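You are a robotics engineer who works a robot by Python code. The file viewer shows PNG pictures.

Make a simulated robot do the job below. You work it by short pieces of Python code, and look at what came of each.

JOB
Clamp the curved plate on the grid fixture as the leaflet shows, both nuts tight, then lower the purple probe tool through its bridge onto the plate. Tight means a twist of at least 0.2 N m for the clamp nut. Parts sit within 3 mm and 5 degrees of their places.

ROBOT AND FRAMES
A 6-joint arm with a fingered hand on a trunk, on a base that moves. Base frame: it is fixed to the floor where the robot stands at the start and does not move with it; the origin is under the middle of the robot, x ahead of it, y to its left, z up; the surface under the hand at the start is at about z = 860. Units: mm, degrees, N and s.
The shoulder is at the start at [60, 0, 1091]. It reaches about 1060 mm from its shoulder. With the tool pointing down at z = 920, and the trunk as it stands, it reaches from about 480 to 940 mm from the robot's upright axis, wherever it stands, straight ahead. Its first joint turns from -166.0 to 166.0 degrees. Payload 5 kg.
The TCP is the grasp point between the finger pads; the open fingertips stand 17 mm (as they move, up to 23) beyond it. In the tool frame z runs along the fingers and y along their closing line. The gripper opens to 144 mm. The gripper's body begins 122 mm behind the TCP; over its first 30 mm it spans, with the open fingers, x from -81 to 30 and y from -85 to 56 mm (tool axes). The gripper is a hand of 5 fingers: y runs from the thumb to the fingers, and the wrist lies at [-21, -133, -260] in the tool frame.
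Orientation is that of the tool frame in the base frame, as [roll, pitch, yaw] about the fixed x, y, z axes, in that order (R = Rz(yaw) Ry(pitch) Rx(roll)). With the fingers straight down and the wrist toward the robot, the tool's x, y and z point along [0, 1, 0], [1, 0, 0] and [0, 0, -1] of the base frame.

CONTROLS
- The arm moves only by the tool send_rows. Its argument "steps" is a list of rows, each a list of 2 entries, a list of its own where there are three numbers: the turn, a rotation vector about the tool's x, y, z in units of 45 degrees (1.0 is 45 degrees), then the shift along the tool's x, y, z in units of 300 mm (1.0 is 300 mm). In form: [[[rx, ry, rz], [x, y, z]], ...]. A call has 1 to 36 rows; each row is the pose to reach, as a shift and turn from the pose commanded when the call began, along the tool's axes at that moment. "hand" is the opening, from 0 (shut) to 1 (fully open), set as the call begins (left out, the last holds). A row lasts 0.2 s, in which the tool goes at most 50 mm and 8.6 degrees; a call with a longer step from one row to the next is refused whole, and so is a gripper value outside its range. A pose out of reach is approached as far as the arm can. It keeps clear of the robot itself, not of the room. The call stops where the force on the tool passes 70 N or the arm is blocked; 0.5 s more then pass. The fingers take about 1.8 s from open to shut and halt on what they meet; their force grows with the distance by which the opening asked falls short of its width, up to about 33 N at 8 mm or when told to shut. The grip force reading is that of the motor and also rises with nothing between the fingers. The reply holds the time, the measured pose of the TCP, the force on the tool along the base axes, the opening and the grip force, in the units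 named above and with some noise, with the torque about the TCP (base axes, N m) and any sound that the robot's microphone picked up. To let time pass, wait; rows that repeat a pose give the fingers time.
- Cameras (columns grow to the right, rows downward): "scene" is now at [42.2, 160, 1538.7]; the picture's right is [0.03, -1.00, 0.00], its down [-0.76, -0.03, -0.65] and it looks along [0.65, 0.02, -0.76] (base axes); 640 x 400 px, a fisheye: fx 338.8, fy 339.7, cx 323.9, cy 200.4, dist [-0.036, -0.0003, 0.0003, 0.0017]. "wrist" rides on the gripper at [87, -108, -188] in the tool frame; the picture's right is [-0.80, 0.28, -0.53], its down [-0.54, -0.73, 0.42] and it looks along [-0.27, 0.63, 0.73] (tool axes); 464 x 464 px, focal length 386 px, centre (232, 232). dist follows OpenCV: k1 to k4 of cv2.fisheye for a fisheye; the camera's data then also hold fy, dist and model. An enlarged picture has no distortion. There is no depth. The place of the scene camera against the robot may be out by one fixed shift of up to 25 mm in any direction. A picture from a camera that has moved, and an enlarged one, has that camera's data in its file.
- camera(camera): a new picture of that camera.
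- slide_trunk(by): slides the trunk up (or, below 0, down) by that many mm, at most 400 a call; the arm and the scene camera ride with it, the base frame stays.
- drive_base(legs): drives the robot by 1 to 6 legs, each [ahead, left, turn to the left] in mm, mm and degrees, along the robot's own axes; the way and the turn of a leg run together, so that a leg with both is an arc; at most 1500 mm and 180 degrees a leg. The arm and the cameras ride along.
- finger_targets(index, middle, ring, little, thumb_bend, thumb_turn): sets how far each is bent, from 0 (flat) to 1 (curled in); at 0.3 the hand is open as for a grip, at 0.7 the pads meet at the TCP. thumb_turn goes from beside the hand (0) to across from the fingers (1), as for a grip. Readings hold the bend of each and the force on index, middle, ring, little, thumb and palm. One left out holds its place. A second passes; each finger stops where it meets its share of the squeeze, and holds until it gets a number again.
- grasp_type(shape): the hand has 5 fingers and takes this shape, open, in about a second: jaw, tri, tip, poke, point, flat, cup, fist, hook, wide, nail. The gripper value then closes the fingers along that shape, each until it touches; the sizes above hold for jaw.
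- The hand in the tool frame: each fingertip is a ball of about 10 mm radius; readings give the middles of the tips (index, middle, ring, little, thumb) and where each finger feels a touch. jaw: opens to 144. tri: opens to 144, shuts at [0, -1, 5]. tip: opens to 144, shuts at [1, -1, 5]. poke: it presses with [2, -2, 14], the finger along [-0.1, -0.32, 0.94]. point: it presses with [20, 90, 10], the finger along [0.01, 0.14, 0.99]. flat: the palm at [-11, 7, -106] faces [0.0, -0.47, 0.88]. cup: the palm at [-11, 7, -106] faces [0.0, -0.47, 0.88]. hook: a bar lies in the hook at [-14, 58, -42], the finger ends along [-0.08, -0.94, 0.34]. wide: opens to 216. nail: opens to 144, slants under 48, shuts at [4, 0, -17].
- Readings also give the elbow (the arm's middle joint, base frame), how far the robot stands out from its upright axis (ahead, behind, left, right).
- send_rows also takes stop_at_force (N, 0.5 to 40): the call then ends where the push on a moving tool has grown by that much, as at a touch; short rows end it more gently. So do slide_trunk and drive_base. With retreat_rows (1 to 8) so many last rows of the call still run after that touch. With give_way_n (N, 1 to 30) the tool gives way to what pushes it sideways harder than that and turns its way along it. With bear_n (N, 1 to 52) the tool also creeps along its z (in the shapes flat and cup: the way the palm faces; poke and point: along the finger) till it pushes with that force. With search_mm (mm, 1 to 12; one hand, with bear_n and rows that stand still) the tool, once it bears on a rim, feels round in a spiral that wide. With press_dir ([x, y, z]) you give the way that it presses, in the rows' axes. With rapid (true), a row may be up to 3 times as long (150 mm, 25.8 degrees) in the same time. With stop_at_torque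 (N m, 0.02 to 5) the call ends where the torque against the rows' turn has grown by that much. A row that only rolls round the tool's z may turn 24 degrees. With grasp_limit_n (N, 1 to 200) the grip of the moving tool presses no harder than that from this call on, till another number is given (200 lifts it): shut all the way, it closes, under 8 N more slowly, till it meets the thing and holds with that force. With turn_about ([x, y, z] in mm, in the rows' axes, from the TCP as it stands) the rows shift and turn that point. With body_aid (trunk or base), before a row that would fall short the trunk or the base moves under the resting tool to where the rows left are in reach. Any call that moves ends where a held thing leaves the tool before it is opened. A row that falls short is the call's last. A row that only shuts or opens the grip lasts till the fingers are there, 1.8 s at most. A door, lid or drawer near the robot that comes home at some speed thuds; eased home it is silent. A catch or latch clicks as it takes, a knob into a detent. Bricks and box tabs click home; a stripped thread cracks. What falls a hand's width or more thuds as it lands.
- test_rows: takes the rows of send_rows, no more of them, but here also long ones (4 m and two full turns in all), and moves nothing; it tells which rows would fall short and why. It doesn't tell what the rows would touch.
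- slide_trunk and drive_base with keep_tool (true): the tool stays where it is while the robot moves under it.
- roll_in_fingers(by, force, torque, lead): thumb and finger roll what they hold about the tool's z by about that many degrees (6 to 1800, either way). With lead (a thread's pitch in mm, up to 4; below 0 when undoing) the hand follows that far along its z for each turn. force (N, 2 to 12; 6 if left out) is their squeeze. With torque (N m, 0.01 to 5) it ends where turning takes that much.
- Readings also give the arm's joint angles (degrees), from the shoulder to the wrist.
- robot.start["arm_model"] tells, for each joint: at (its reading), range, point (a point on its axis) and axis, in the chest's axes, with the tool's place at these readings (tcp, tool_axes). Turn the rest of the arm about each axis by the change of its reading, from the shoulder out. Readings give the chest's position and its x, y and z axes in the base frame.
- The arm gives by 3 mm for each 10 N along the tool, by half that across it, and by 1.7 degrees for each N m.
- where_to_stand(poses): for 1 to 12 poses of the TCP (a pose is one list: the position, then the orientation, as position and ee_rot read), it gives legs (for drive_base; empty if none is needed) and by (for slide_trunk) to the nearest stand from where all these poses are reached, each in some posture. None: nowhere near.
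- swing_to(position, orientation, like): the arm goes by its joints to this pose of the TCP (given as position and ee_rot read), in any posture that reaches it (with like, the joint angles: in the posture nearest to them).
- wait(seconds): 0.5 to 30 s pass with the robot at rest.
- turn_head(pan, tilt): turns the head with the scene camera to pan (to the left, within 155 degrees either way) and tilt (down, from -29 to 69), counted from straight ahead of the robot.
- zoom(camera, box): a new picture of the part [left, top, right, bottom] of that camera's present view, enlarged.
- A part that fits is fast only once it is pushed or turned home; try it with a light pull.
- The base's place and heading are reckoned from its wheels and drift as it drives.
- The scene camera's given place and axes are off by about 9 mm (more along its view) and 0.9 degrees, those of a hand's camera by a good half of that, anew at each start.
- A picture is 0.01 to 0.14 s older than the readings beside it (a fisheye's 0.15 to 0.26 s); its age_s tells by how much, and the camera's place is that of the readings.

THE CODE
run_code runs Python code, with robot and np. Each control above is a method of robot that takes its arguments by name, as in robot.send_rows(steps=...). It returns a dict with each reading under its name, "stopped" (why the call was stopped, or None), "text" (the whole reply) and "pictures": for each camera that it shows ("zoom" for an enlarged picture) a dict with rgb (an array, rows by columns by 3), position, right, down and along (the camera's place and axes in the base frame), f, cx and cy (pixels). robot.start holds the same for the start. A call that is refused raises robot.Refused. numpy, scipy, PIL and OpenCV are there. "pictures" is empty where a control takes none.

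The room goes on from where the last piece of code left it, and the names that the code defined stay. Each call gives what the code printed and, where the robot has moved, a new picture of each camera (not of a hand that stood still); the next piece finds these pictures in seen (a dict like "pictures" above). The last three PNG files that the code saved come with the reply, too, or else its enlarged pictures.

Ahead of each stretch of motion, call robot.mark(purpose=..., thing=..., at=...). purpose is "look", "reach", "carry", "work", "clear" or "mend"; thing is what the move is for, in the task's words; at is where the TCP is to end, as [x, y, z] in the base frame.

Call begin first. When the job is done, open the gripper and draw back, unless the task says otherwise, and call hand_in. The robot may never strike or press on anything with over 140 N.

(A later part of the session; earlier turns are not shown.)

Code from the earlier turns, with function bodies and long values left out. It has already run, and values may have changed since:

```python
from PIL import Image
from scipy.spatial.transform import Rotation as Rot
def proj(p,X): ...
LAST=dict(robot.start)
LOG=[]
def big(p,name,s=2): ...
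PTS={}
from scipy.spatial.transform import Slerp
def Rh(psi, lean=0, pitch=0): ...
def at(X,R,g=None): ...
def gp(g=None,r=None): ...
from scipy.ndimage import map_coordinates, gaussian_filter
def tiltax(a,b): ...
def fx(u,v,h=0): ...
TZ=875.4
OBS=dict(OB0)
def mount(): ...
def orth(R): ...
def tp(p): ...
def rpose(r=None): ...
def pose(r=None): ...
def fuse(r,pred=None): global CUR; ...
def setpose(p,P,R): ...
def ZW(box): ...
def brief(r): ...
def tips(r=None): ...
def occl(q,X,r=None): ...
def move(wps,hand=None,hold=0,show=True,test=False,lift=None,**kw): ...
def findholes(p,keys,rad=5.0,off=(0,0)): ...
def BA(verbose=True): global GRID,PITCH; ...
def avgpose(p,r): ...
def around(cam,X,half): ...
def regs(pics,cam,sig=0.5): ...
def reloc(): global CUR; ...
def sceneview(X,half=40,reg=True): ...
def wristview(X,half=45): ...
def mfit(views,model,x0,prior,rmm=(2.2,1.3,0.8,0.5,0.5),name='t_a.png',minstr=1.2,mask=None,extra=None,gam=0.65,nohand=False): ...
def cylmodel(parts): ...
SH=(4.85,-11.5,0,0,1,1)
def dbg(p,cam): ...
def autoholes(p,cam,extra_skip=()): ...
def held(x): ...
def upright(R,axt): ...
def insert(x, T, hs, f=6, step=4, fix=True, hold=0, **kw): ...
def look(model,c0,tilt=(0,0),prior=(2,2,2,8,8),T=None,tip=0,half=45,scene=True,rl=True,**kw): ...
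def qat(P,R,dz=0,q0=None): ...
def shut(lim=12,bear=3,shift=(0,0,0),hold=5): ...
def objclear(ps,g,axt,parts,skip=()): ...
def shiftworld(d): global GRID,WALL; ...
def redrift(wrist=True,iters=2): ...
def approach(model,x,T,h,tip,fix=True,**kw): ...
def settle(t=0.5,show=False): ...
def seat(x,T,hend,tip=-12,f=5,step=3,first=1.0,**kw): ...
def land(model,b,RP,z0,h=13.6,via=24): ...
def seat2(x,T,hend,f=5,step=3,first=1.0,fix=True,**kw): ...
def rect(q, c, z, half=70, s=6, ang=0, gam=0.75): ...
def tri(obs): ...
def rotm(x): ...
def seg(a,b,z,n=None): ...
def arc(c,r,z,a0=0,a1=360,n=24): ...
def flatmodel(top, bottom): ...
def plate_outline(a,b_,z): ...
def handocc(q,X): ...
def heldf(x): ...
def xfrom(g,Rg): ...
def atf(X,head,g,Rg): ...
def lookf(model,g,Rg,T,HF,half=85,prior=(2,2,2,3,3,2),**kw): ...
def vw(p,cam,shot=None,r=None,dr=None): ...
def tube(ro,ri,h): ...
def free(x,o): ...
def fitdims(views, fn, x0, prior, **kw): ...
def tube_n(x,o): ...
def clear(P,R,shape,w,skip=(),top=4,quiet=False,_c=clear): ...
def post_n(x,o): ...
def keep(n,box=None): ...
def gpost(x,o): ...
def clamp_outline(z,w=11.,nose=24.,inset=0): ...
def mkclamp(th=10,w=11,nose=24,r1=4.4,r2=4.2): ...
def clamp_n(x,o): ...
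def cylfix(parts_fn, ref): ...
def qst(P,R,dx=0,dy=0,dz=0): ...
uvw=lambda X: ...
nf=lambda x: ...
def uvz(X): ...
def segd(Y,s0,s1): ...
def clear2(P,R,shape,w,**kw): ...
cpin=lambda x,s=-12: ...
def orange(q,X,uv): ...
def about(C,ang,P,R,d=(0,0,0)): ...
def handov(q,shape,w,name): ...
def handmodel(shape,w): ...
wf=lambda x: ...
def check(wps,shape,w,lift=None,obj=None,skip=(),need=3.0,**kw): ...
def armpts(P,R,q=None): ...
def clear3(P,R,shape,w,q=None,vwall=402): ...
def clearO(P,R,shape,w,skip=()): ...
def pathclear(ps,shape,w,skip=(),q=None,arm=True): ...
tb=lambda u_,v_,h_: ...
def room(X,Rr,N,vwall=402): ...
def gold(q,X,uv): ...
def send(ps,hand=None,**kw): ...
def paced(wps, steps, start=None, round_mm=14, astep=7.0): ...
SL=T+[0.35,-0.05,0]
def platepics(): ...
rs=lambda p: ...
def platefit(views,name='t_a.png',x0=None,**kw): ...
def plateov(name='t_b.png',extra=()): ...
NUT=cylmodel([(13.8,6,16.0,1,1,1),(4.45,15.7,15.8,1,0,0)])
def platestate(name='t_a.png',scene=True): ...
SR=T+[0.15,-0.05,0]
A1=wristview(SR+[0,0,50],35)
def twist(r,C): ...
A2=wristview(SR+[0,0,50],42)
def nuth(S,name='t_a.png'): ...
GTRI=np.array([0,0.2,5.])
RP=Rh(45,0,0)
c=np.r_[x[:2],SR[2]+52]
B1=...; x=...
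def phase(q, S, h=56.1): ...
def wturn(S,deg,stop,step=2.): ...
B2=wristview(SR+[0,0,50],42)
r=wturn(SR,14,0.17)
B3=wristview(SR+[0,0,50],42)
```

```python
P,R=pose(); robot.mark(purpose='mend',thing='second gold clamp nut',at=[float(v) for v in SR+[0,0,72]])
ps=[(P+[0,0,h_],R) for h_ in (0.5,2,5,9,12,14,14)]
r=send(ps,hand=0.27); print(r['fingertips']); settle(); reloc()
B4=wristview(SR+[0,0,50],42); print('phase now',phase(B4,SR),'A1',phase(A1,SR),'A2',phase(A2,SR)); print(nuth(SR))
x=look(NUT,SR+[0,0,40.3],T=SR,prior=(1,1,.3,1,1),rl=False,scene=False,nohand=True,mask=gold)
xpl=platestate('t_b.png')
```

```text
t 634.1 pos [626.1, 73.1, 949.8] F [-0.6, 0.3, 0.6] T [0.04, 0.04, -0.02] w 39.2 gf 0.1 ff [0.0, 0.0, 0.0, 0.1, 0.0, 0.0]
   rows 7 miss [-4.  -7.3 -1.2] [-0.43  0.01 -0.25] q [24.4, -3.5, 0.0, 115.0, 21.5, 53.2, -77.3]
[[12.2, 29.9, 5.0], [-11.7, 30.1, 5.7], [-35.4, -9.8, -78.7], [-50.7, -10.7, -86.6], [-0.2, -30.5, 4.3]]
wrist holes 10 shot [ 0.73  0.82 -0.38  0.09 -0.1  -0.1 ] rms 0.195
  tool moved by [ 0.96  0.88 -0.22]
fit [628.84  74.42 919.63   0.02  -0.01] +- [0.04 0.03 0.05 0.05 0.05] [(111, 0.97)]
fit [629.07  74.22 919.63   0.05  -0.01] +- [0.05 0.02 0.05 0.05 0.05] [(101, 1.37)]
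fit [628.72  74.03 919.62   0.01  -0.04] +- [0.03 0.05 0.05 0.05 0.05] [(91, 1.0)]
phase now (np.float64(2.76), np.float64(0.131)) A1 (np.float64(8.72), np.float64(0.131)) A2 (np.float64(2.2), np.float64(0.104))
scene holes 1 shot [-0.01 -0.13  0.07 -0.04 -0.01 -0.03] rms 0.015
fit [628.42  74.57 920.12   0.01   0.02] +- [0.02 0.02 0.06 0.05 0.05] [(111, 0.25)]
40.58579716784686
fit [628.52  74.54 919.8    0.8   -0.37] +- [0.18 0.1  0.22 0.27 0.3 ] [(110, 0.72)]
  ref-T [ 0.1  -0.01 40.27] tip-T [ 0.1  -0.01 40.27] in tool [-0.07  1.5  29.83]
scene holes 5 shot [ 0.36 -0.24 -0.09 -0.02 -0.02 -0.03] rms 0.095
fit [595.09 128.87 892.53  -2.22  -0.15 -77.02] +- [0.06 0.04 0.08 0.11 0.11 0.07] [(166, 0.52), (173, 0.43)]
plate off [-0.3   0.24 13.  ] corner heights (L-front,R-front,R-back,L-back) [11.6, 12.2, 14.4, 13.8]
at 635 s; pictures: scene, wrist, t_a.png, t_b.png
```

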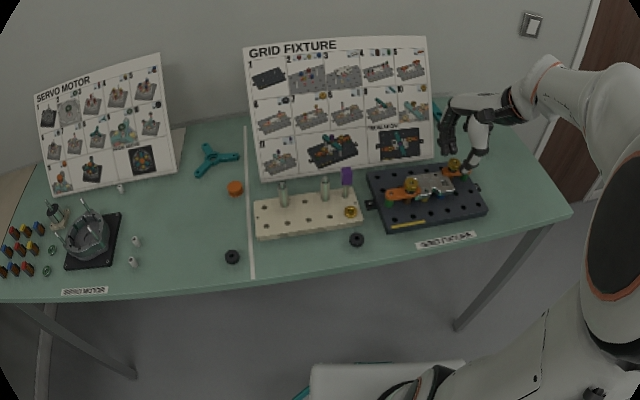

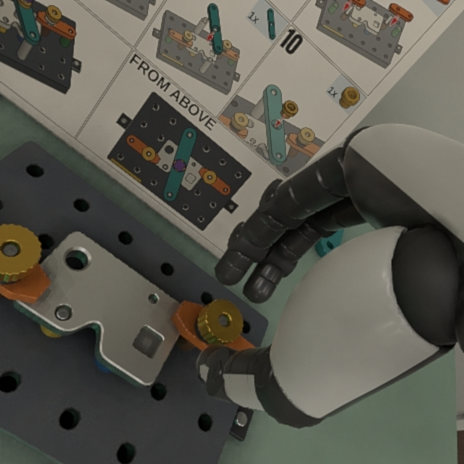

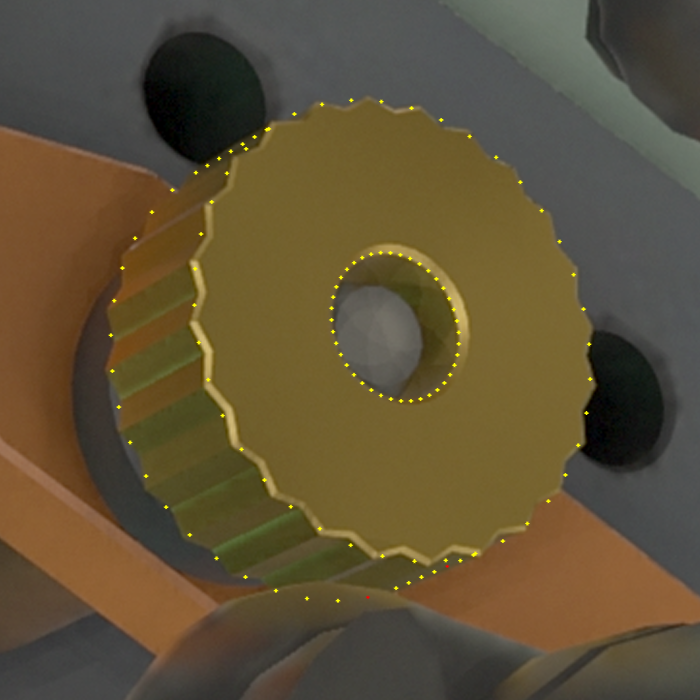

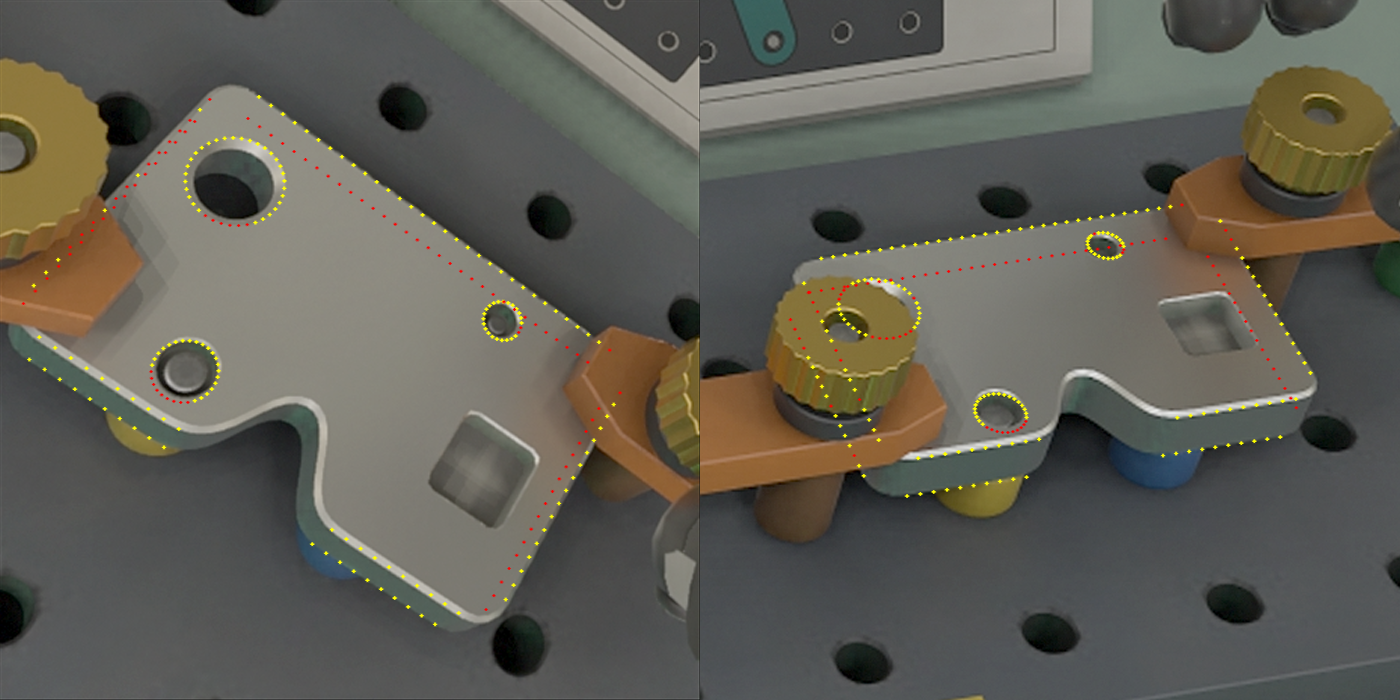

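```python
rr=[robot.camera(camera='wrist') for k in range(12)]
print([k for k in rr[0].keys()])
if 'ft_torque' in rr[0]:
    Tq=np.array([r_['ft_torque'] for r_ in rr]); print(Tq.mean(0),Tq.std(0),[r_['time_s'] for r_ in rr])
fr=[l for l in LOG[-90:] if 'ft_torque' in l and max(l['finger forces'])<0.3]; Tq=np.array([l['ft_torque'] for l in fr]); print(len(fr),Tq.mean(0).round(3),Tq.std(0).round(3))
```

```text
['stopped', 'text', 'taken', 'pictures']
40 [0.   0.   0.01] [0.02 0.02 0.02]
at 635 s; pictures: none, as the robot has not moved
```

```python
GTRI=np.array([0.3,1.2,5.]); RP=Rh(28,0,0); c=np.r_[x[:2],SR[2]+49.8]
robot.mark(purpose='reach',thing='second gold clamp nut',at=[float(v) for v in at(c,RP,GTRI)[0]])
r=move([at(c+[0,0,9],RP,GTRI),at(c,RP,GTRI)],step=4.5,astep=4,round_mm=2,stop_at_force=3)
def readtw(S,n=3):
    rs=[settle() for k in range(n)]; tw=[twist(r_,S) for r_ in rs]; r2=rs[-1]
    print('twist',np.round(tw,3),'mean',round(np.mean(tw),3),'F',r2['mean force'],'ff',r2['finger forces'],'tips',r2['fingertips'][:2],r2['fingertips'][4]); return np.mean(tw)
if not r['stopped']:
    robot.mark(purpose='work',thing='second gold clamp nut',at=[float(v) for v in pose()[0]])
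    r=shut(lim=33,bear=0); print(r['fingertips'],tips()[[0,1,4],2]-SR[2])
    P,R=pose(); C=np.r_[SR[:2],P[2]]
    r=send([about(C,-a,P,R) for a in np.arange(2,16.1,2)],stop_at_torque=0.27); print('turned',np.degrees(Rot.from_matrix(pose()[1]@R.T).as_rotvec())[2],twist(r,SR))
    readtw(SR,2); B5=wristview(SR+[0,0,50],42); print('phase',phase(B5,SR))
```

```text
t 636.4 pos [628.1, 74.3, 934.1] F [0.3, 1.4, -1.5] T [0.01, 0.01, -0.01] w 39.2 gf 0.0 ff [0.0, 0.1, 0.0, 0.0, 0.1, 0.0]
   rows 7 miss [ 0.25  0.29 -0.12] [ 0.02 -0.04  0.15] q [25.9, 0.2, 0.0, 113.2, 23.8, 58.6, -91.3]
t 638.8 pos [625.8, 72.6, 934.2] F [-2.4, -2.6, -0.6] T [-0.02, 0.03, -0.08] w 16.8 gf 33.3 ff [14.5, 15.1, 0.0, 0.1, 30.6, 0.0]
   | mean force: [-1.28, -0.87, 0.11]
   | touch: [[9.2, 13.3, 4.2], [-8.2, 11.2, 5.5], -, -, [0.0, -11.9, 4.2]]
   rows 6 miss [-1.02 -0.7  -0.01] [-0.06 -0.    0.02] q [26.0, 0.2, 0.0, 113.3, 23.7, 58.5, -91.3]
[[12.9, 19.3, 4.3], [-13.2, 16.0, 5.9], [-34.7, -8.5, -92.0], [-52.1, -7.1, -99.3], [1.4, -19.5, 3.6]] [50.37 48.79 51.07]
t 640.7 pos [626.3, 73.8, 934.2] F [-5.4, -1.6, -0.1] T [-0.01, 0.02, 0.09] w 16.2 gf 32.8 ff [15.6, 15.3, 0.0, 0.1, 31.6, 0.0]
   | touch: [[9.9, 12.2, 5.1], [-8.0, 11.7, 5.7], -, -, [-1.5, -12.2, 4.2]]
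   rows 8 miss [-0.12  0.   -0.  ] [0.09 0.19 0.16] q [22.8, -4.4, 0.0, 118.1, 20.7, 46.3, -67.8]
turned -15.837265359337872 0.089315792572483
twist [0.15 0.18] mean 0.164 F [-4.29, -2.21, -0.22] ff [18.1, 14.0, 0.0, 0.0, 32.0, 0.0] tips [[12.4, 17.7, 5.2], [-13.4, 17.4, 4.8]] [-3.0, -21.1, 3.8]
fit [628.56  74.19 919.62   0.02  -0.02] +- [0.04 0.03 0.05 0.05 0.05] [(92, 0.84)]
phase (np.float64(1.85), np.float64(0.117))
at 642 s; pictures: scene, wrist, 980_zoom.png
```

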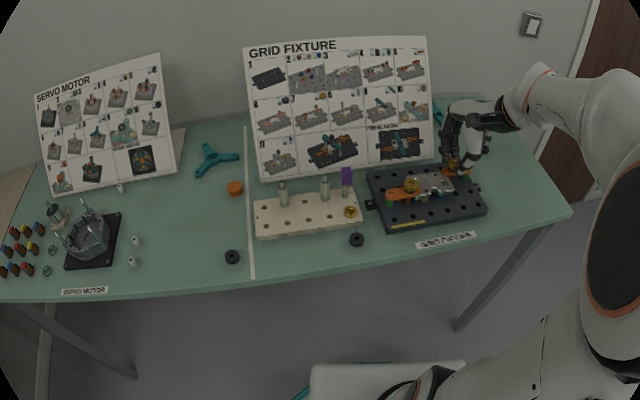

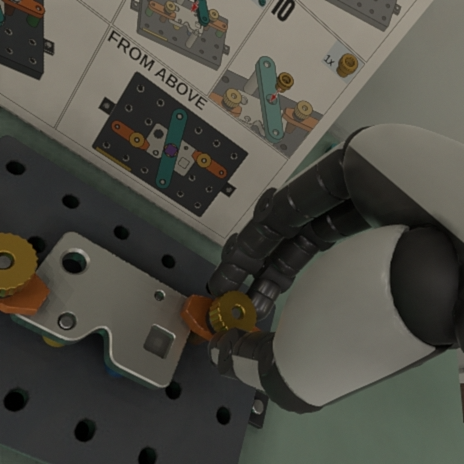

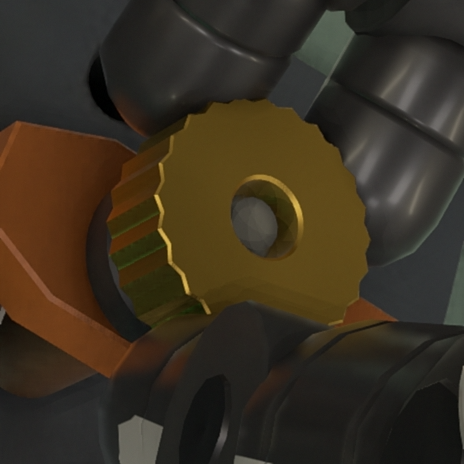

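```python
tw_prev=0.15
for k in range(4):
    P,R=pose(); C=np.r_[SR[:2],P[2]]
    r=send([about(C,-a,P,R) for a in (1.5,3,4.5)]); t1=twist(r,SR)
    t2=readtw(SR,1); tw=(t1+t2)/2; print('   step',k,round(t1,3),round(t2,3),'phase',phase(wristview(SR+[0,0,50],42),SR))
    if tw>0.245 or tw<tw_prev-0.03 or LAST['fingertips'][4][0]>0 or LAST['gripper_width']<13: break
    tw_prev=tw
```

```text
t 642.8 pos [626.5, 73.8, 934.5] F [-2.4, -3.8, -0.3] T [0.01, 0.01, 0.27] w 16.2 gf 33.3 ff [19.7, 14.7, 0.0, 0.1, 33.1, 0.1]
   | touch: [[7.9, 13.1, 5.0], [-9.1, 10.7, 5.2], -, -, [-1.6, -12.0, 3.8]]
   rows 3 miss [ 0.09 -0.02  0.12] [ 0.01 -0.03  0.1 ] q [21.8, -5.6, 0.0, 119.4, 18.7, 43.2, -60.6]
twist [0.26] mean 0.264 F [-2.1, -3.13, 0.23] ff [19.5, 13.6, 0.1, 0.1, 31.9, 0.1] tips [[12.7, 18.1, 5.0], [-13.4, 17.4, 4.8]] [-3.0, -21.1, 3.8]
fit [628.44  74.21 919.62   0.02  -0.02] +- [0.04 0.03 0.05 0.05 0.05] [(93, 0.75)]
   step 0 0.275 0.264 phase (np.float64(0.48), np.float64(0.13))
at 643 s; pictures: scene, wrist, 984_zoom.png
```

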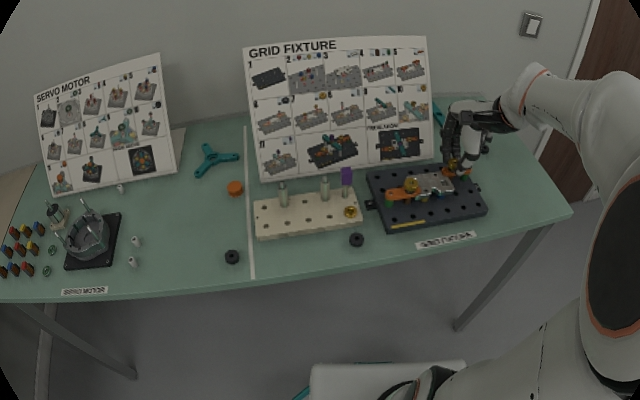

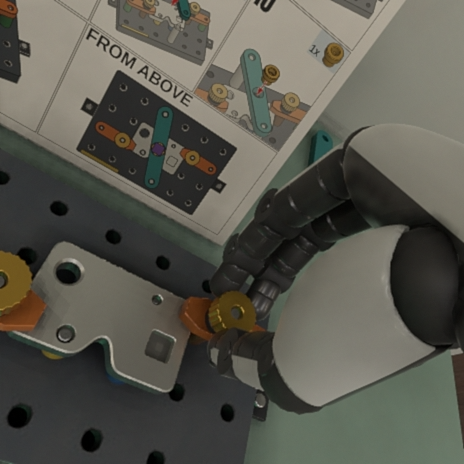

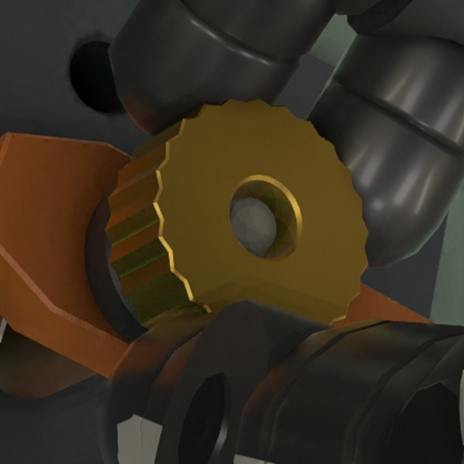

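```python
P,R=pose(); C=np.r_[SR[:2],P[2]]
r=send([about(C,-a,P,R) for a in (1.2,2.5)]); t1=twist(r,SR)
t2=readtw(SR,1); print(round(t1,3),round(t2,3),'phase',phase(wristview(SR+[0,0,50],42),SR))
```

```text
t 643.9 pos [626.9, 73.6, 934.8] F [-3.7, -5.7, -0.4] T [-0.01, 0.01, 0.3] w 15.2 gf 33.1 ff [21.4, 14.0, 0.0, 0.1, 33.9, 0.1]
   | touch: [[7.6, 12.8, 5.4], [-8.0, 11.1, 5.8], -, -, [-0.1, -13.5, 4.0]]
   rows 2 miss [ 0.24 -0.05  0.16] [-0.12 -0.02  0.12] q [21.0, -6.1, 0.0, 119.8, 16.6, 41.5, -55.8]
twist [0.32] mean 0.315 F [-4.29, -6.72, -0.23] ff [22.1, 14.5, 0.0, 0.0, 34.4, 0.1] tips [[12.7, 18.1, 5.0], [-13.1, 15.5, 4.9]] [-2.1, -20.2, 4.3]
fit [628.63  74.58 919.63   0.02  -0.02] +- [0.04 0.03 0.05 0.05 0.05] [(93, 0.73)]
0.305 0.315 phase (np.float64(0.62), np.float64(0.132))
at 644 s; pictures: scene, wrist, 988_zoom.png
```

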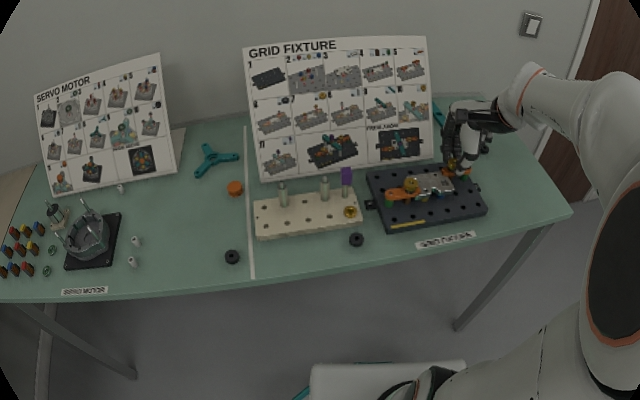

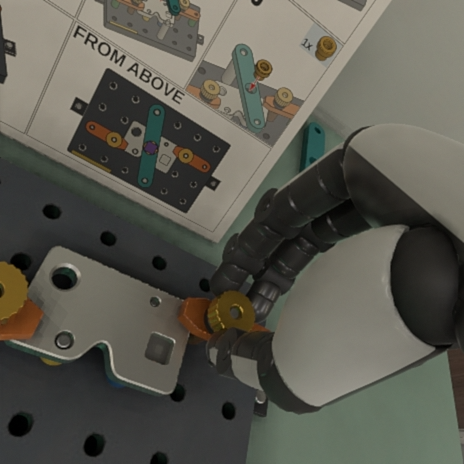

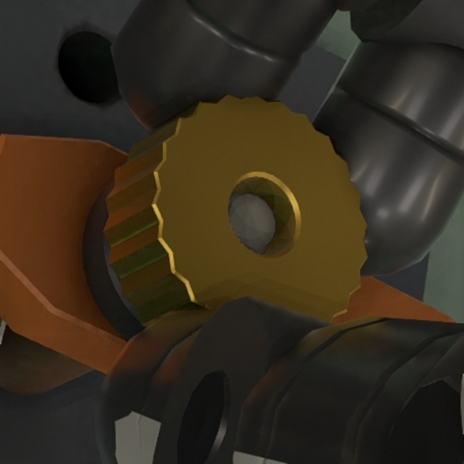

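```python
P,R=pose(); P1,R1_=about(np.r_[SR[:2],P[2]],5,P,R)
robot.mark(purpose='clear',thing='second gold clamp nut',at=[float(v) for v in P+[0,0,34]])
r=send([(P,R),(P1,R1_),(P1+[0,0,2],R1_),(P1+[0,0,10],R1_),(P1+[0,0,24],R1_),(P1+[0,0,34],R1_)],hand=0.27)
RP=Rh(40,0,0); c=np.r_[SL[:2]+[-0.25,0.15],SL[2]+50.8]; GTRI=np.array([0.2,0.6,5.])
wps=[at(c+[8,-22,40],RP,GTRI),at(c+[0,0,32],RP,GTRI),at(c+[0,0,21],RP,GTRI)]
robot.mark(purpose='reach',thing='gold clamp nut',at=[float(v) for v in at(c,RP,GTRI)[0]])
if check(wps,'tip',39,round_mm=12):
    r=move(wps,round_mm=12,step=30); settle()
    x=look(NUT,SL+[0,0,40.3],T=SL,prior=(1,1,.3,1,1),rl=True,scene=False,nohand=True,mask=gold)
```

```text
t 648.7 pos [627.7, 74.7, 968.7] F [-0.5, 0.1, 0.3] T [-0.01, 0.0, 0.0] w 38.4 gf 0.0 ff [0.1, 0.0, 0.0, 0.0, 0.0, 0.1]
   rows 6 miss [ 0.41  0.66 -0.01] [ 0.06  0.06 -0.42] q [22.1, -6.5, 0.0, 115.2, 15.1, 49.6, -61.3]
hand (10.8, 'nutL', 'idx0') at 26 / 27 end (10.8, 'nutL', 'idx0') obj None
q min [ 16. -13. 116.  16.  51. -93.   0.] max [ 22.  -7. 123.  21.  66. -65.   0.] end [ 16. -13. 123.  21.  63. -92.   0.]
8 every row is in reach
t 650.7 pos [563.6, 183.3, 957.1] F [0.8, -0.2, 0.1] T [0.03, 0.03, -0.02] w 38.4 gf 0.0 ff [0.0, 0.1, 0.0, 0.0, 0.0, 0.0]
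   rows 8 miss [0.66 0.54 0.38] [-0.04 -0.03 -0.2 ] q [16.2, -12.9, 0.0, 123.3, 21.4, 62.6, -91.7]
wrist holes 5 shot [ 0.27 -0.18 -0.63  0.01  0.   -0.05] rms 0.13
  tool moved by [ 0.27 -0.3  -0.63]
fit [563.26 182.97 919.35   0.77  -0.69] +- [0.19 0.09 0.23 0.27 0.35] [(102, 0.71)]
  ref-T [ 0.41  0.36 39.82] tip-T [ 0.41  0.36 39.82] in tool [ 0.32 -0.13 37.08]
at 651 s; pictures: scene, wrist, t_a.png
```

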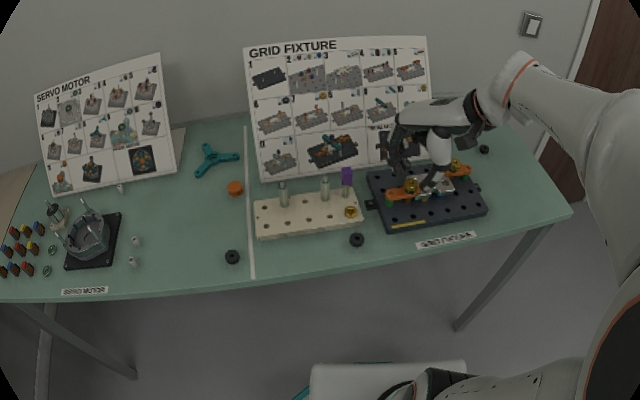

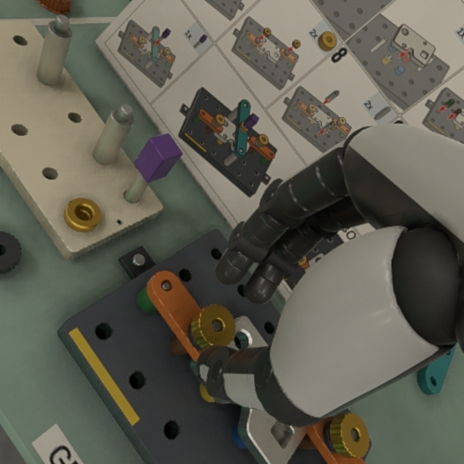

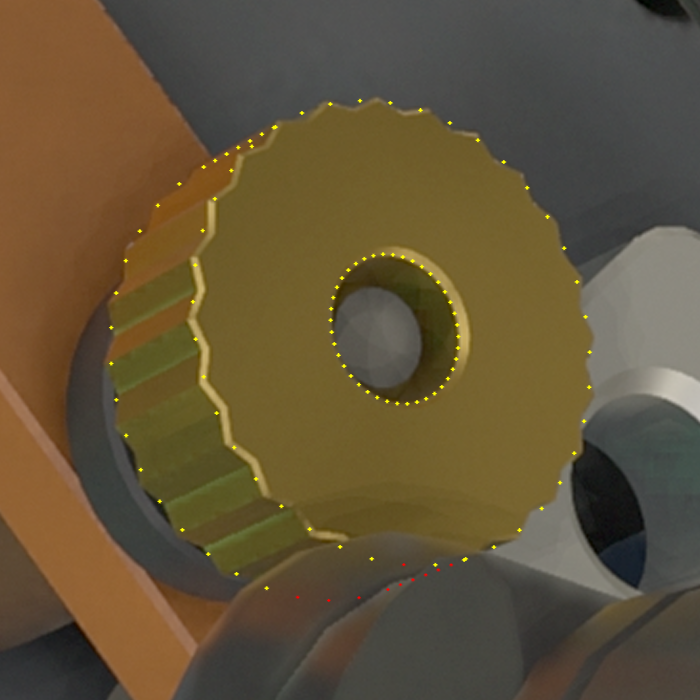

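```python
c=np.r_[SL[:2]+[-0.1,0.15],SL[2]+50.5]
r=move([at(c+[0,0,12],RP,GTRI),at(c,RP,GTRI)],step=5,round_mm=2,stop_at_force=3)
if not r['stopped']:
    robot.mark(purpose='work',thing='gold clamp nut',at=[float(v) for v in pose()[0]])
    r=shut(lim=33,bear=0); print(r['fingertips'],tips()[[0,1,4],2]-SL[2],twist(r,SL)); print('phase',phase(wristview(SL+[0,0,50],42),SL))
    P,R=pose(); C=np.r_[SL[:2],P[2]]
    r=send([about(C,-a,P,R) for a in np.arange(2,14.1,2)],stop_at_torque=0.27); print('turned',np.degrees(Rot.from_matrix(pose()[1]@R.T).as_rotvec())[2],twist(r,SL))
    readtw(SL,1); B5=wristview(SL+[0,0,50],42); print('phase',phase(B5,SL))
```

```text
t 653.1 pos [563.0, 182.7, 935.6] F [-1.1, 0.8, -1.5] T [0.0, 0.04, 0.0] w 38.4 gf 0.0 ff [0.1, 0.1, 0.0, 0.1, 0.0, 0.1]
   rows 7 miss [0.29 0.24 0.28] [ 0.   -0.    0.05] q [16.2, -11.8, 0.0, 125.3, 23.8, 60.1, -93.9]
t 655.6 pos [563.0, 182.3, 934.8] F [1.4, -1.8, -0.8] T [0.02, -0.03, -0.05] w 16.8 gf 28.0 ff [12.2, 16.7, 0.0, 0.0, 25.1, 0.1]
   | mean force: [0.54, -0.3, 0.08]
   | touch: [[9.3, 11.6, 4.8], [-7.2, 10.1, 5.3], -, -, [-0.6, -13.5, 4.8]]
   rows 6 miss [ 0.14 -0.08 -0.26] [-0.04 -0.03 -0.02] q [16.3, -11.8, 0.0, 125.3, 23.8, 59.9, -93.9]
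[[12.5, 16.1, 4.9], [-11.1, 14.7, 4.9], [-36.5, -7.4, -92.5], [-51.4, -7.7, -99.4], [-0.1, -22.1, 4.2]] [50.61 50.64 51.33] -0.04987761236173652
fit [563.28 182.76 919.62   0.02   0.  ] +- [0.05 0.02 0.05 0.05 0.05] [(96, 0.74)]
phase (np.float64(6.72), np.float64(0.139))
t 657.4 pos [563.1, 182.3, 934.3] F [-2.4, -1.7, 0.4] T [-0.03, -0.02, 0.13] w 15.8 gf 33.2 ff [16.1, 18.9, 0.1, 0.1, 31.9, 0.1]
   | touch: [[8.7, 10.2, 4.7], [-8.0, 9.5, 5.3], -, -, [-2.6, -15.6, 4.4]]
   rows 7 miss [ 0.15 -0.04 -0.38] [ 0.16 -0.03  0.24] q [13.6, -16.2, 0.0, 129.4, 22.4, 49.6, -74.5]
turned -13.762622405185631 0.12884728250590138
twist [0.19] mean 0.189 F [-1.66, -1.7, 0.13] ff [16.3, 16.6, 0.1, 0.1, 31.8, 0.0] tips [[11.6, 15.0, 4.5], [-11.1, 14.7, 4.9]] [-3.1, -22.4, 3.3]
fit [563.21 181.86 919.62   0.02  -0.01] +- [0.05 0.02 0.05 0.05 0.05] [(92, 0.72)]
phase (np.float64(4.58), np.float64(0.134))
at 658 s; pictures: scene, wrist, 1002_zoom.png, 1005_zoom.png
```

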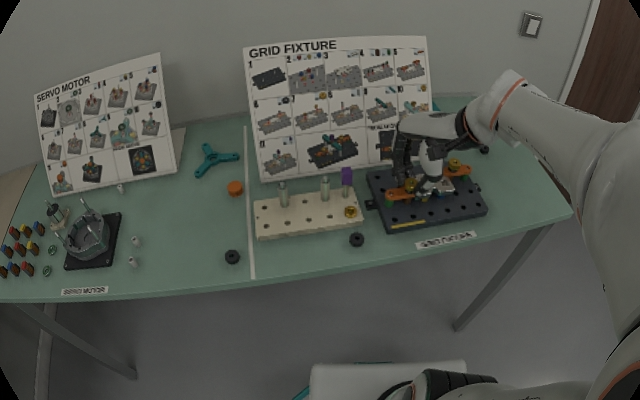

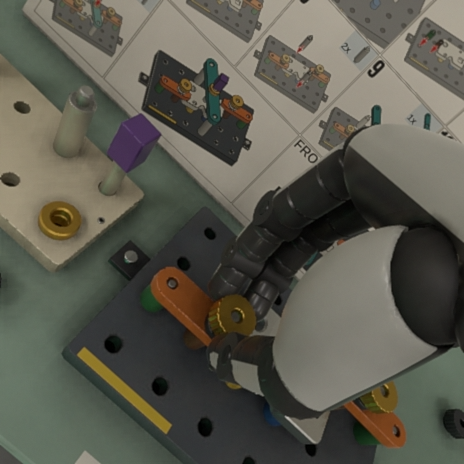

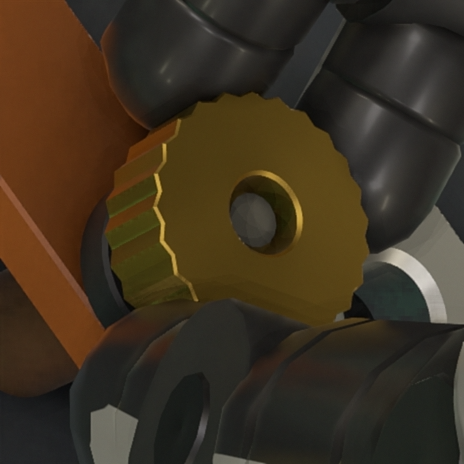

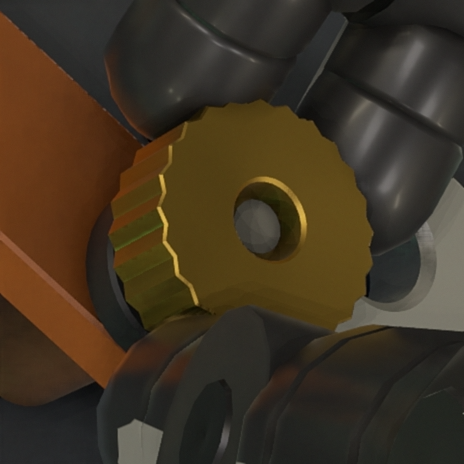

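```python
tw_prev=0.16
for k in range(6):
    P,R=pose(); C=np.r_[SL[:2],P[2]]; st=(1.5,3,4.5) if tw_prev<0.235 else (1.3,2.6)
    r=send([about(C,-a,P,R) for a in st]); t1=twist(r,SL)
    t2=readtw(SL,1); tw=(t1+t2)/2; print('   step',k,round(t1,3),round(t2,3),'phase',phase(wristview(SL+[0,0,50],42),SL))
    if tw>0.28 or tw<tw_prev-0.04 or LAST['fingertips'][4][0]>0 or LAST['gripper_width']<13: break
    tw_prev=tw
big(seen['wrist'],'t_a.png',1)
```

```text
t 658.8 pos [563.9, 181.7, 936.0] F [-1.5, -2.9, 0.1] T [0.02, 0.0, 0.32] w 15.3 gf 32.8 ff [20.5, 16.6, 0.0, 0.0, 30.3, 0.0]
   | touch: [[7.3, 11.6, 5.3], [-7.7, 8.8, 4.9], -, -, [0.4, -13.5, 3.9]]
   rows 3 miss [ 0.45 -0.3   0.76] [ 0.06 -0.    0.08] q [12.6, -17.5, 0.0, 130.3, 20.5, 46.6, -67.2]
twist [0.26] mean 0.259 F [-1.09, -4.1, 0.04] ff [21.8, 19.7, 0.0, 0.1, 31.3, 0.1] tips [[12.8, 17.4, 5.2], [-12.7, 12.7, 5.0]] [-0.8, -21.2, 3.9]
fit [563.6  182.64 919.62   0.03  -0.01] +- [0.04 0.03 0.05 0.05 0.05] [(91, 0.79)]
   step 0 0.316 0.259 phase (np.float64(4.51), np.float64(0.133))
at 659 s; pictures: scene, wrist, t_a.png
```

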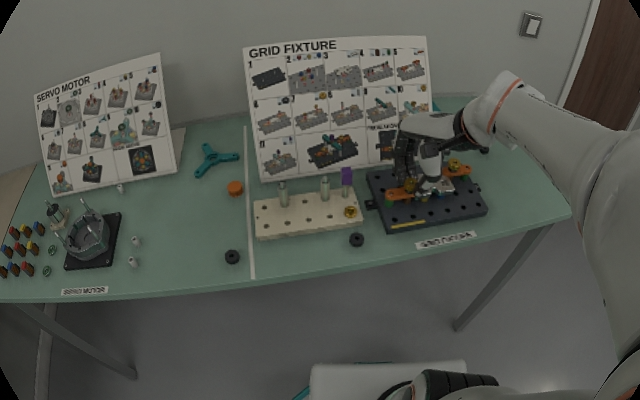

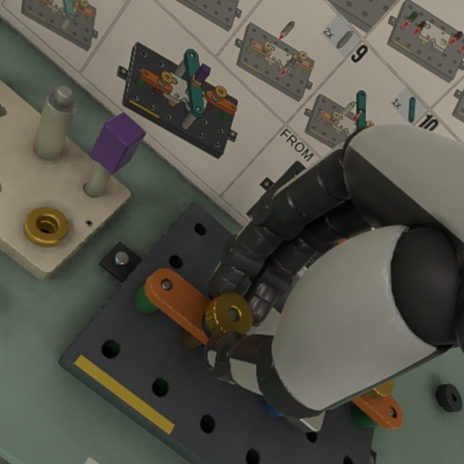

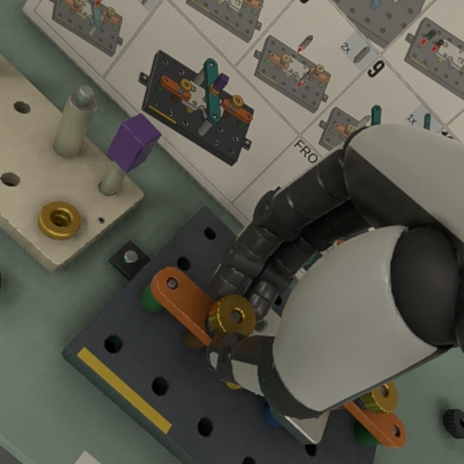

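```python
PIL0=cylmodel([(9,0.3,52.2,0,1,1),(8.5,52.6,52.7,1,0,0),(4.75,52.7,62.2,1,0,1)]); PIL=cylmodel([(9,0.3,52.2,0,1,1),(8.5,52.6,52.7,1,0,0),(4.75,52.7,62.2,1,0,1),SH])
xs2=mfit([sceneview(np.r_[PTS['p2'][:2],TZ+30],reg=False)],PIL0,np.r_[PTS['p2'][:2],TZ,0,0],(3,3,.2,.3,.3),nohand=True,name='t_b.png')
xs1=mfit([sceneview(np.r_[PTS['p1'][:2],TZ+30],reg=False)],PIL0,np.r_[PTS['p1'][:2],TZ,0,0],(3,3,.2,.3,.3),nohand=True,name=None)
_hm=handmodel
def handmodel(shape,w):
    if shape!='tri': return _hm(shape,w)
    N,C,Rr=_hm('tip',w); k=np.array([n.startswith('idx') for n in N]); m=np.array([n.startswith('mid') for n in N]); C=C.copy(); I=C[k].copy()
    C[k]+=np.c_[11*np.clip((I[:,2]+98)/104,0,1),0*I[:,:2]]; I[:,0]=np.interp(I[:,2],[-98,6],[-16,-12]); C[m]=I; return N,C,Rr
P,R=pose(); P1,R1_=about(np.r_[SL[:2],P[2]],5,P,R)
b=np.r_[xs2[:2],TZ]; RP=Rh(35,0,0); GTRI=np.array([0.2,0.8,5.]); G=GTRI
print(clear(*at(b+[0,0,42],RP),'tri',32,skip=('p2',),quiet=True))
robot.mark(purpose='clear',thing='gold clamp nut',at=[float(v) for v in P+[0,0,34]])
r=send([(P,R),(P1,R1_),(P1+[0,0,2],R1_),(P1+[0,0,10],R1_),(P1+[0,0,24],R1_),(P1+[0,0,34],R1_)],hand=0.26)
wps=[(pose()[0]+[0,25,16],None),at(b+[0,-25,105],RP),at(b+[0,0,95],RP),at(b+[0,0,74],RP)]
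if check(wps,'tri',32,skip=('p2','nutL'),round_mm=14):
    robot.mark(purpose='reach',thing='grey pillar',at=[float(v) for v in at(b+[0,0,42],RP)[0]])
    r=move(wps,round_mm=14,hand=0.215); settle()
    x=look(PIL0,b,prior=(2,2,.25,.5,.5),rl=False,scene=False,half=75); print(x[:3]+42*tiltax(*x[3:5])-gp())
```

```text
fit [568.72 351.85 875.34  -0.48   0.06] +- [0.22 0.07 0.2  0.14 0.09] [(168, 0.27)]
fit [550.3  433.88 875.35  -0.17   0.13] +- [0.2  0.07 0.2  0.13 0.09] [(171, 0.27)]
(17.5, 'probe', 'th0')
t 662.1 pos [562.9, 182.3, 968.7] F [0.7, 0.5, 1.2] T [0.03, 0.01, 0.0] w 37.1 gf 0.0 ff [0.1, 0.1, 0.0, 0.1, 0.0, 0.1]
   rows 6 miss [-0.71  0.64 -0.09] [-0.07  0.01 -0.23] q [13.4, -17.9, 0.0, 125.8, 17.7, 54.6, -71.6]
hand (18.6, 'probe', 'th0') at 26 / 27 end (18.6, 'probe', 'th0') obj None
q min [-13. -19. 122.   9.  43. -69.   0.] max [ 12. -14. 125.  16.  55. -47.   0.] end [-13. -14. 125.  11.  43. -47.   0.]
8 every row is in reach
t 664.8 pos [568.2, 353.3, 954.3] F [0.7, 0.2, -0.3] T [0.01, 0.04, 0.01] w 31.0 gf 0.1 ff [0.0, 0.0, 0.0, 0.0, 0.1, 0.0]
   rows 8 miss [ 0.01  1.04 -0.05] [-0.17  0.07 -0.2 ] q [-13.2, -14.3, 0.0, 124.6, 10.3, 42.7, -46.1]
fit [570.27 351.19 875.29  -0.1    0.16] +- [0.15 0.06 0.24 0.11 0.08] [(125, 0.34)]
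[  1.41  -2.08 -32.08]
at 665 s; pictures: scene, wrist, t_b.png, t_a.png
```

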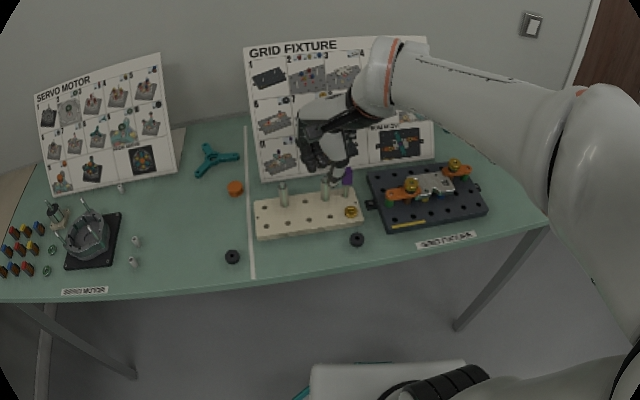

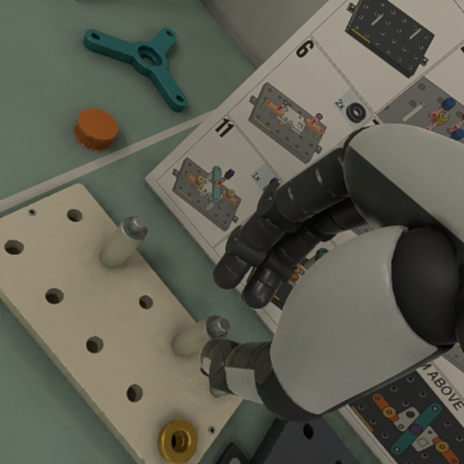

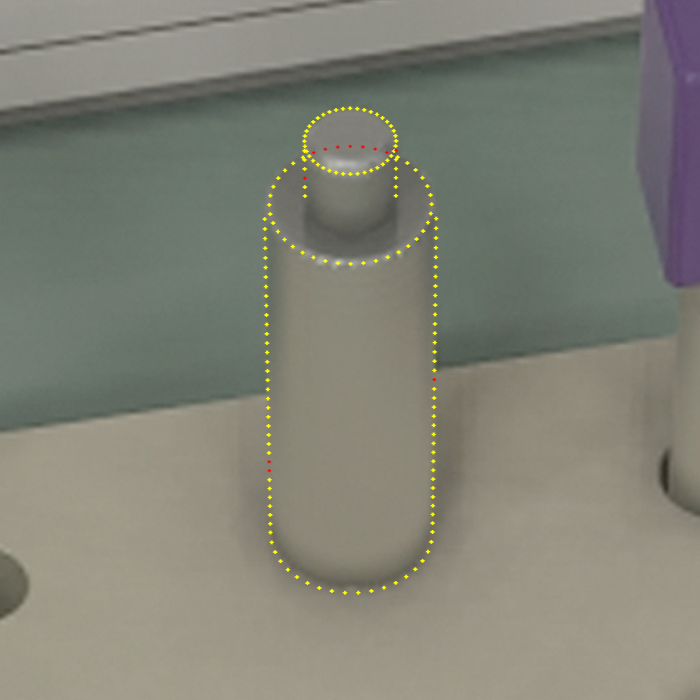

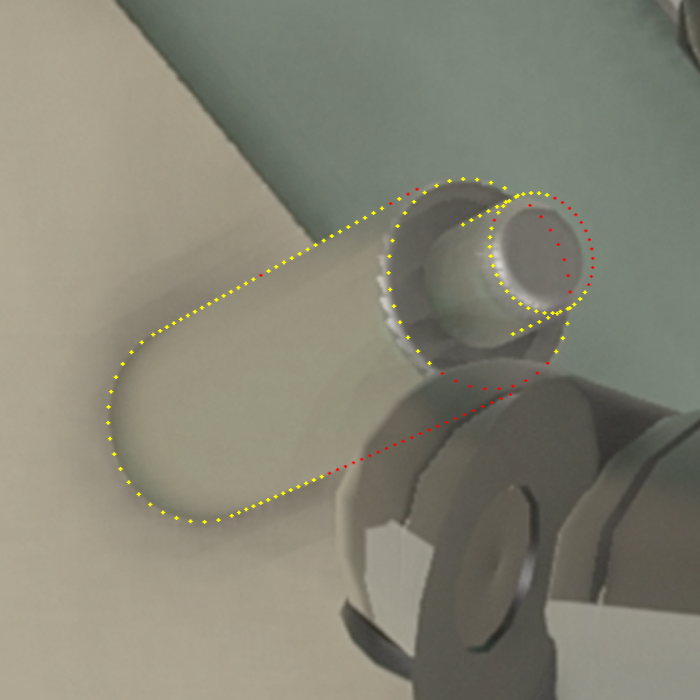

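```python
c=np.r_[x[:2]+[-0.5,0.5],TZ+38]
print(clear(*at(c,RP),'tri',31,skip=('p2',),quiet=True))
r=move([at(c+[0,0,27],RP),at(c,RP)],step=8,round_mm=3,stop_at_force=3)
r=shut(lim=10,bear=0); print(r['fingertips'])
x=look(PIL0,np.r_[x[:2],TZ],prior=(2,2,.4,2,2),rl=False,scene=False,half=75); print(x[:3]-gp(),held(x))
g,axt=held(x); T=fx(-20,60); P,R=pose()
for n in ('p2','p2_'): OBS.pop(n,None)
wps=[(P+[0,-12,92],R),at(T+[-6,60,82],R,g),at(T+[0,0,70],R,g),at(T+[0,0,17],R,g)]
lf=[2,6,12,22,42,66]
ok=check(wps,'tri',16,lift=lf,obj=(g,axt,[(5,-13),(9,0)]),round_mm=16)
ff=r['finger forces']
if ok and ff[4]>4 and min(ff[:2])>1.5 and np.hypot(*g[:2]-[0.2,1])<3:
    robot.mark(purpose='carry',thing='grey pillar',at=[float(v) for v in at(T,R,g)[0]])
    r=move(wps,lift=lf,round_mm=16,grasp_limit_n=12); MISS=pose()[0]-wps[-1][0]
    settle()
    x=look(PIL,gp(g),T=T,tip=-12,half=80,extra=lambda y:(pose()[1].T@(y[:3]-pose()[0])-g)/[2,2,.6])
```

```text
(16.5, 'probe', 'th0')
t 667.4 pos [569.3, 351.0, 919.7] F [-0.5, 0.1, -0.4] T [0.02, 0.02, -0.03] w 31.0 gf 0.1 ff [0.0, 0.0, 0.1, 0.0, 0.0, 0.1]
   rows 7 miss [ 0.04 -0.03  0.65] [ 0.08  0.06 -0.15] q [-12.4, -12.3, 0.0, 128.0, 16.3, 37.3, -50.0]
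t 670.3 pos [568.4, 350.1, 919.4] F [0.0, -0.3, 1.0] T [0.03, 0.0, 0.0] w 7.4 gf 9.6 ff [6.7, 3.4, 0.0, 0.0, 8.9, 0.1]
   | mean force: [-0.15, 0.01, 0.44]
   | touch: [[8.0, 7.3, 6.6], [-5.7, 5.6, 4.9], -, -, [0.6, -6.4, 4.1]]
   rows 6 miss [-0.43 -0.47  0.17] [ 0.08  0.06 -0.07] q [-12.3, -12.4, 0.0, 128.1, 16.4, 37.4, -50.1]
[[11.8, 14.1, 6.1], [-13.2, 10.6, 5.9], [-34.6, -6.9, -92.7], [-51.8, -7.1, -99.7], [0.1, -16.1, 4.4]]
fit [569.63 351.75 875.47   0.59   1.08] +- [0.21 0.06 0.35 0.13 0.08] [(122, 0.44)]
[  0.26   0.55 -38.76] (array([ 0.36,  1.33, 43.76]), array([ 0.01,  0.02, -1.  ]))
hand (15.3, 'probe', 'th0') at 0 / 44 end (22.3, 'plate', 'th0') obj (11.2, 'probe')
q min [-13. -16. 107.   7.  37. -86.   0.] max [ 15.   1. 128.  23.  63. -46.   0.] end [ 15.   1. 112.  23.  57. -86.   0.]
16 every row is in reach
t 674.0 pos [650.0, 159.9, 939.3] F [0.5, 1.0, -0.7] T [0.01, -0.01, 0.04] w 6.6 gf 12.6 ff [8.6, 4.8, 0.0, 0.0, 10.0, 0.0]
   | touch: [[8.2, 7.6, 5.4], [-6.9, 6.1, 5.1], -, -, [0.8, -7.2, 4.2]]
   rows 16 miss [ 0.69 -0.21 -0.5 ] [ 0.04  0.03 -0.04] q [15.3, 0.6, 0.0, 112.0, 23.1, 56.8, -86.1]
wrist holes 5 shot [-0.11  0.19  0.37  0.01 -0.01  0.04] rms 0.08
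  tool moved by [-0.06  0.34  0.4 ]
scene holes 2 shot [-0.   -0.12  0.08 -0.03 -0.02 -0.03] rms 0.075
fit [650.05 161.18 896.64   0.24   2.29] +- [0.1  0.04 0.13 0.07 0.05] [(154, 0.5), (171, 0.46)]
  ref-T [ 0.64 -0.33 17.11] tip-T [ 0.59 -0.81  5.12] in tool [ 0.25  0.8  43.45]
at 675 s; pictures: scene, wrist, t_a.png
```

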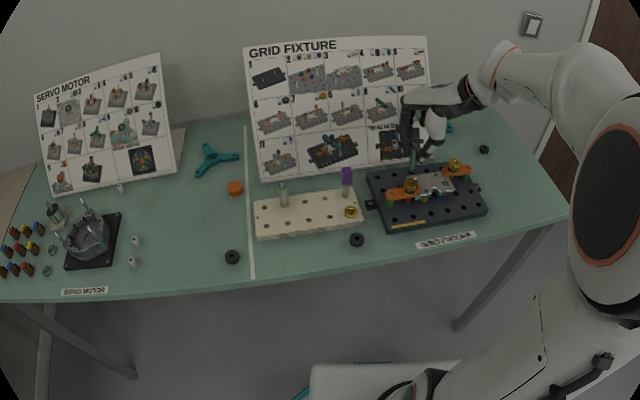

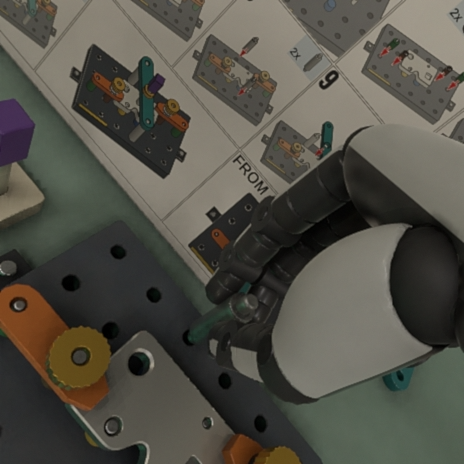

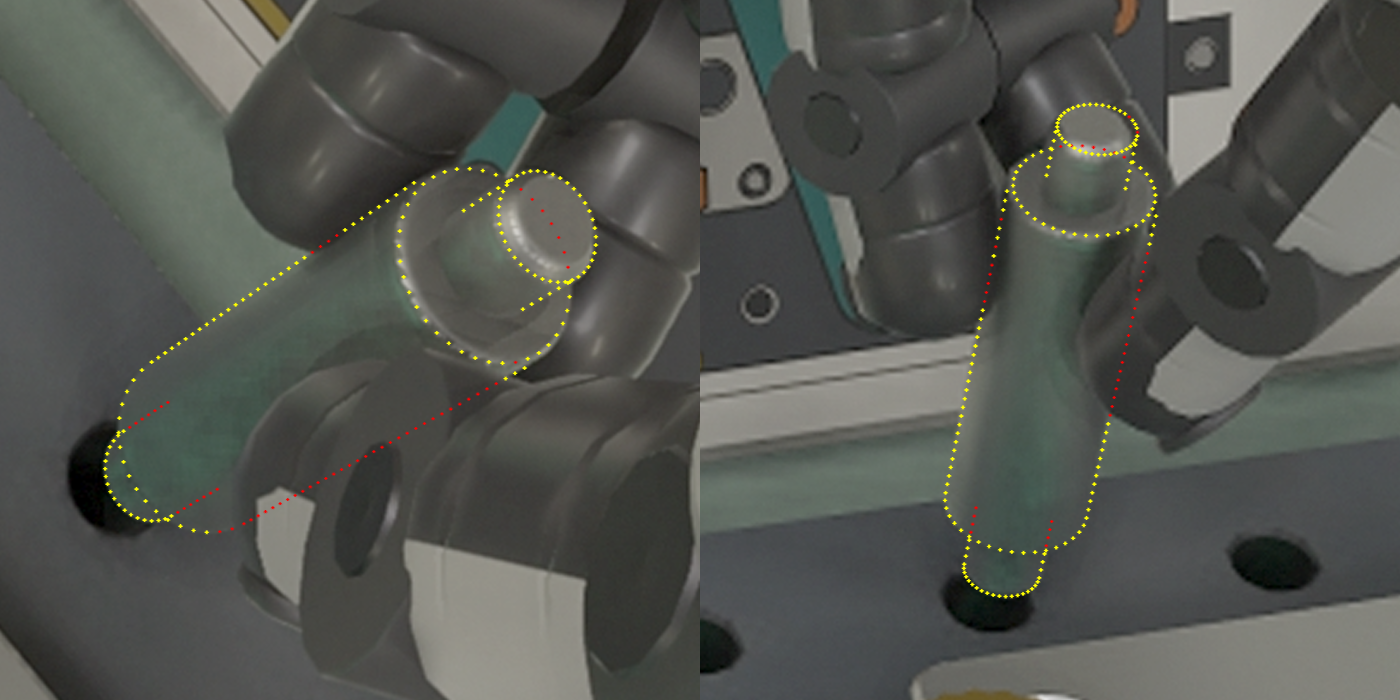

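```python
def insertpin(x,T,tipd=12,k=0.65,f=4,hend=0.0,kup=0.8):
    P,R=pose(); g,axt=held(x); tipw=x[:3]-tipd*tiltax(*x[3:5]); gt=R.T@(tipw-P)
    RU=Slerp([0,1],Rot.from_matrix(np.array([R,upright(R,axt)])))(kup).as_matrix(); xy=tipw[:2]+k*(T[:2]-tipw[:2])
    r=move([at(np.r_[xy,min(tipw[2]-0.5,T[2]+2.6)],RU,gt),at(np.r_[xy,T[2]+hend-tipd],RU,gt)],step=3,astep=1.2,round_mm=0.4,stop_at_force=f); return r,g
r,g=insertpin(x,T); settle()
x=look(PIL0,gp(g),T=T,half=80,extra=lambda y:(pose()[1].T@(y[:3]-pose()[0])-g)/[2,2,1.])
```

```text
t 676.8 pos [650.2, 158.8, 923.4] F [-0.8, 0.0, 1.8] T [0.01, 0.01, 0.01] w 6.6 gf 12.1 ff [9.0, 4.2, 0.0, 0.0, 10.2, 0.1]
   | touch: [[7.8, 7.5, 6.4], [-6.0, 6.4, 5.6], -, -, [0.6, -7.3, 5.1]]
   rows 9 miss [ 0.56 -0.15  0.23] [-0.06 -0.15  0.16] q [16.6, 1.8, 0.0, 113.6, 27.4, 56.0, -90.6]
wrist holes 5 shot [-0.77 -0.3   0.33 -0.04  0.02  0.06] rms 0.18
  tool moved by [-0.83 -0.27  0.28]
scene holes 2 shot [-0.04 -0.11  0.11 -0.04 -0.02 -0.04] rms 0.175
fit [650.63 161.06 879.69  -0.83   0.2 ] +- [0.12 0.05 0.14 0.1  0.06] [(132, 0.51), (147, 0.49)]
  ref-T [ 1.22 -0.45  0.16] tip-T [ 1.22 -0.45  0.16] in tool [-0.04  1.78 43.94]
at 677 s; pictures: scene, wrist, t_a.png
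```

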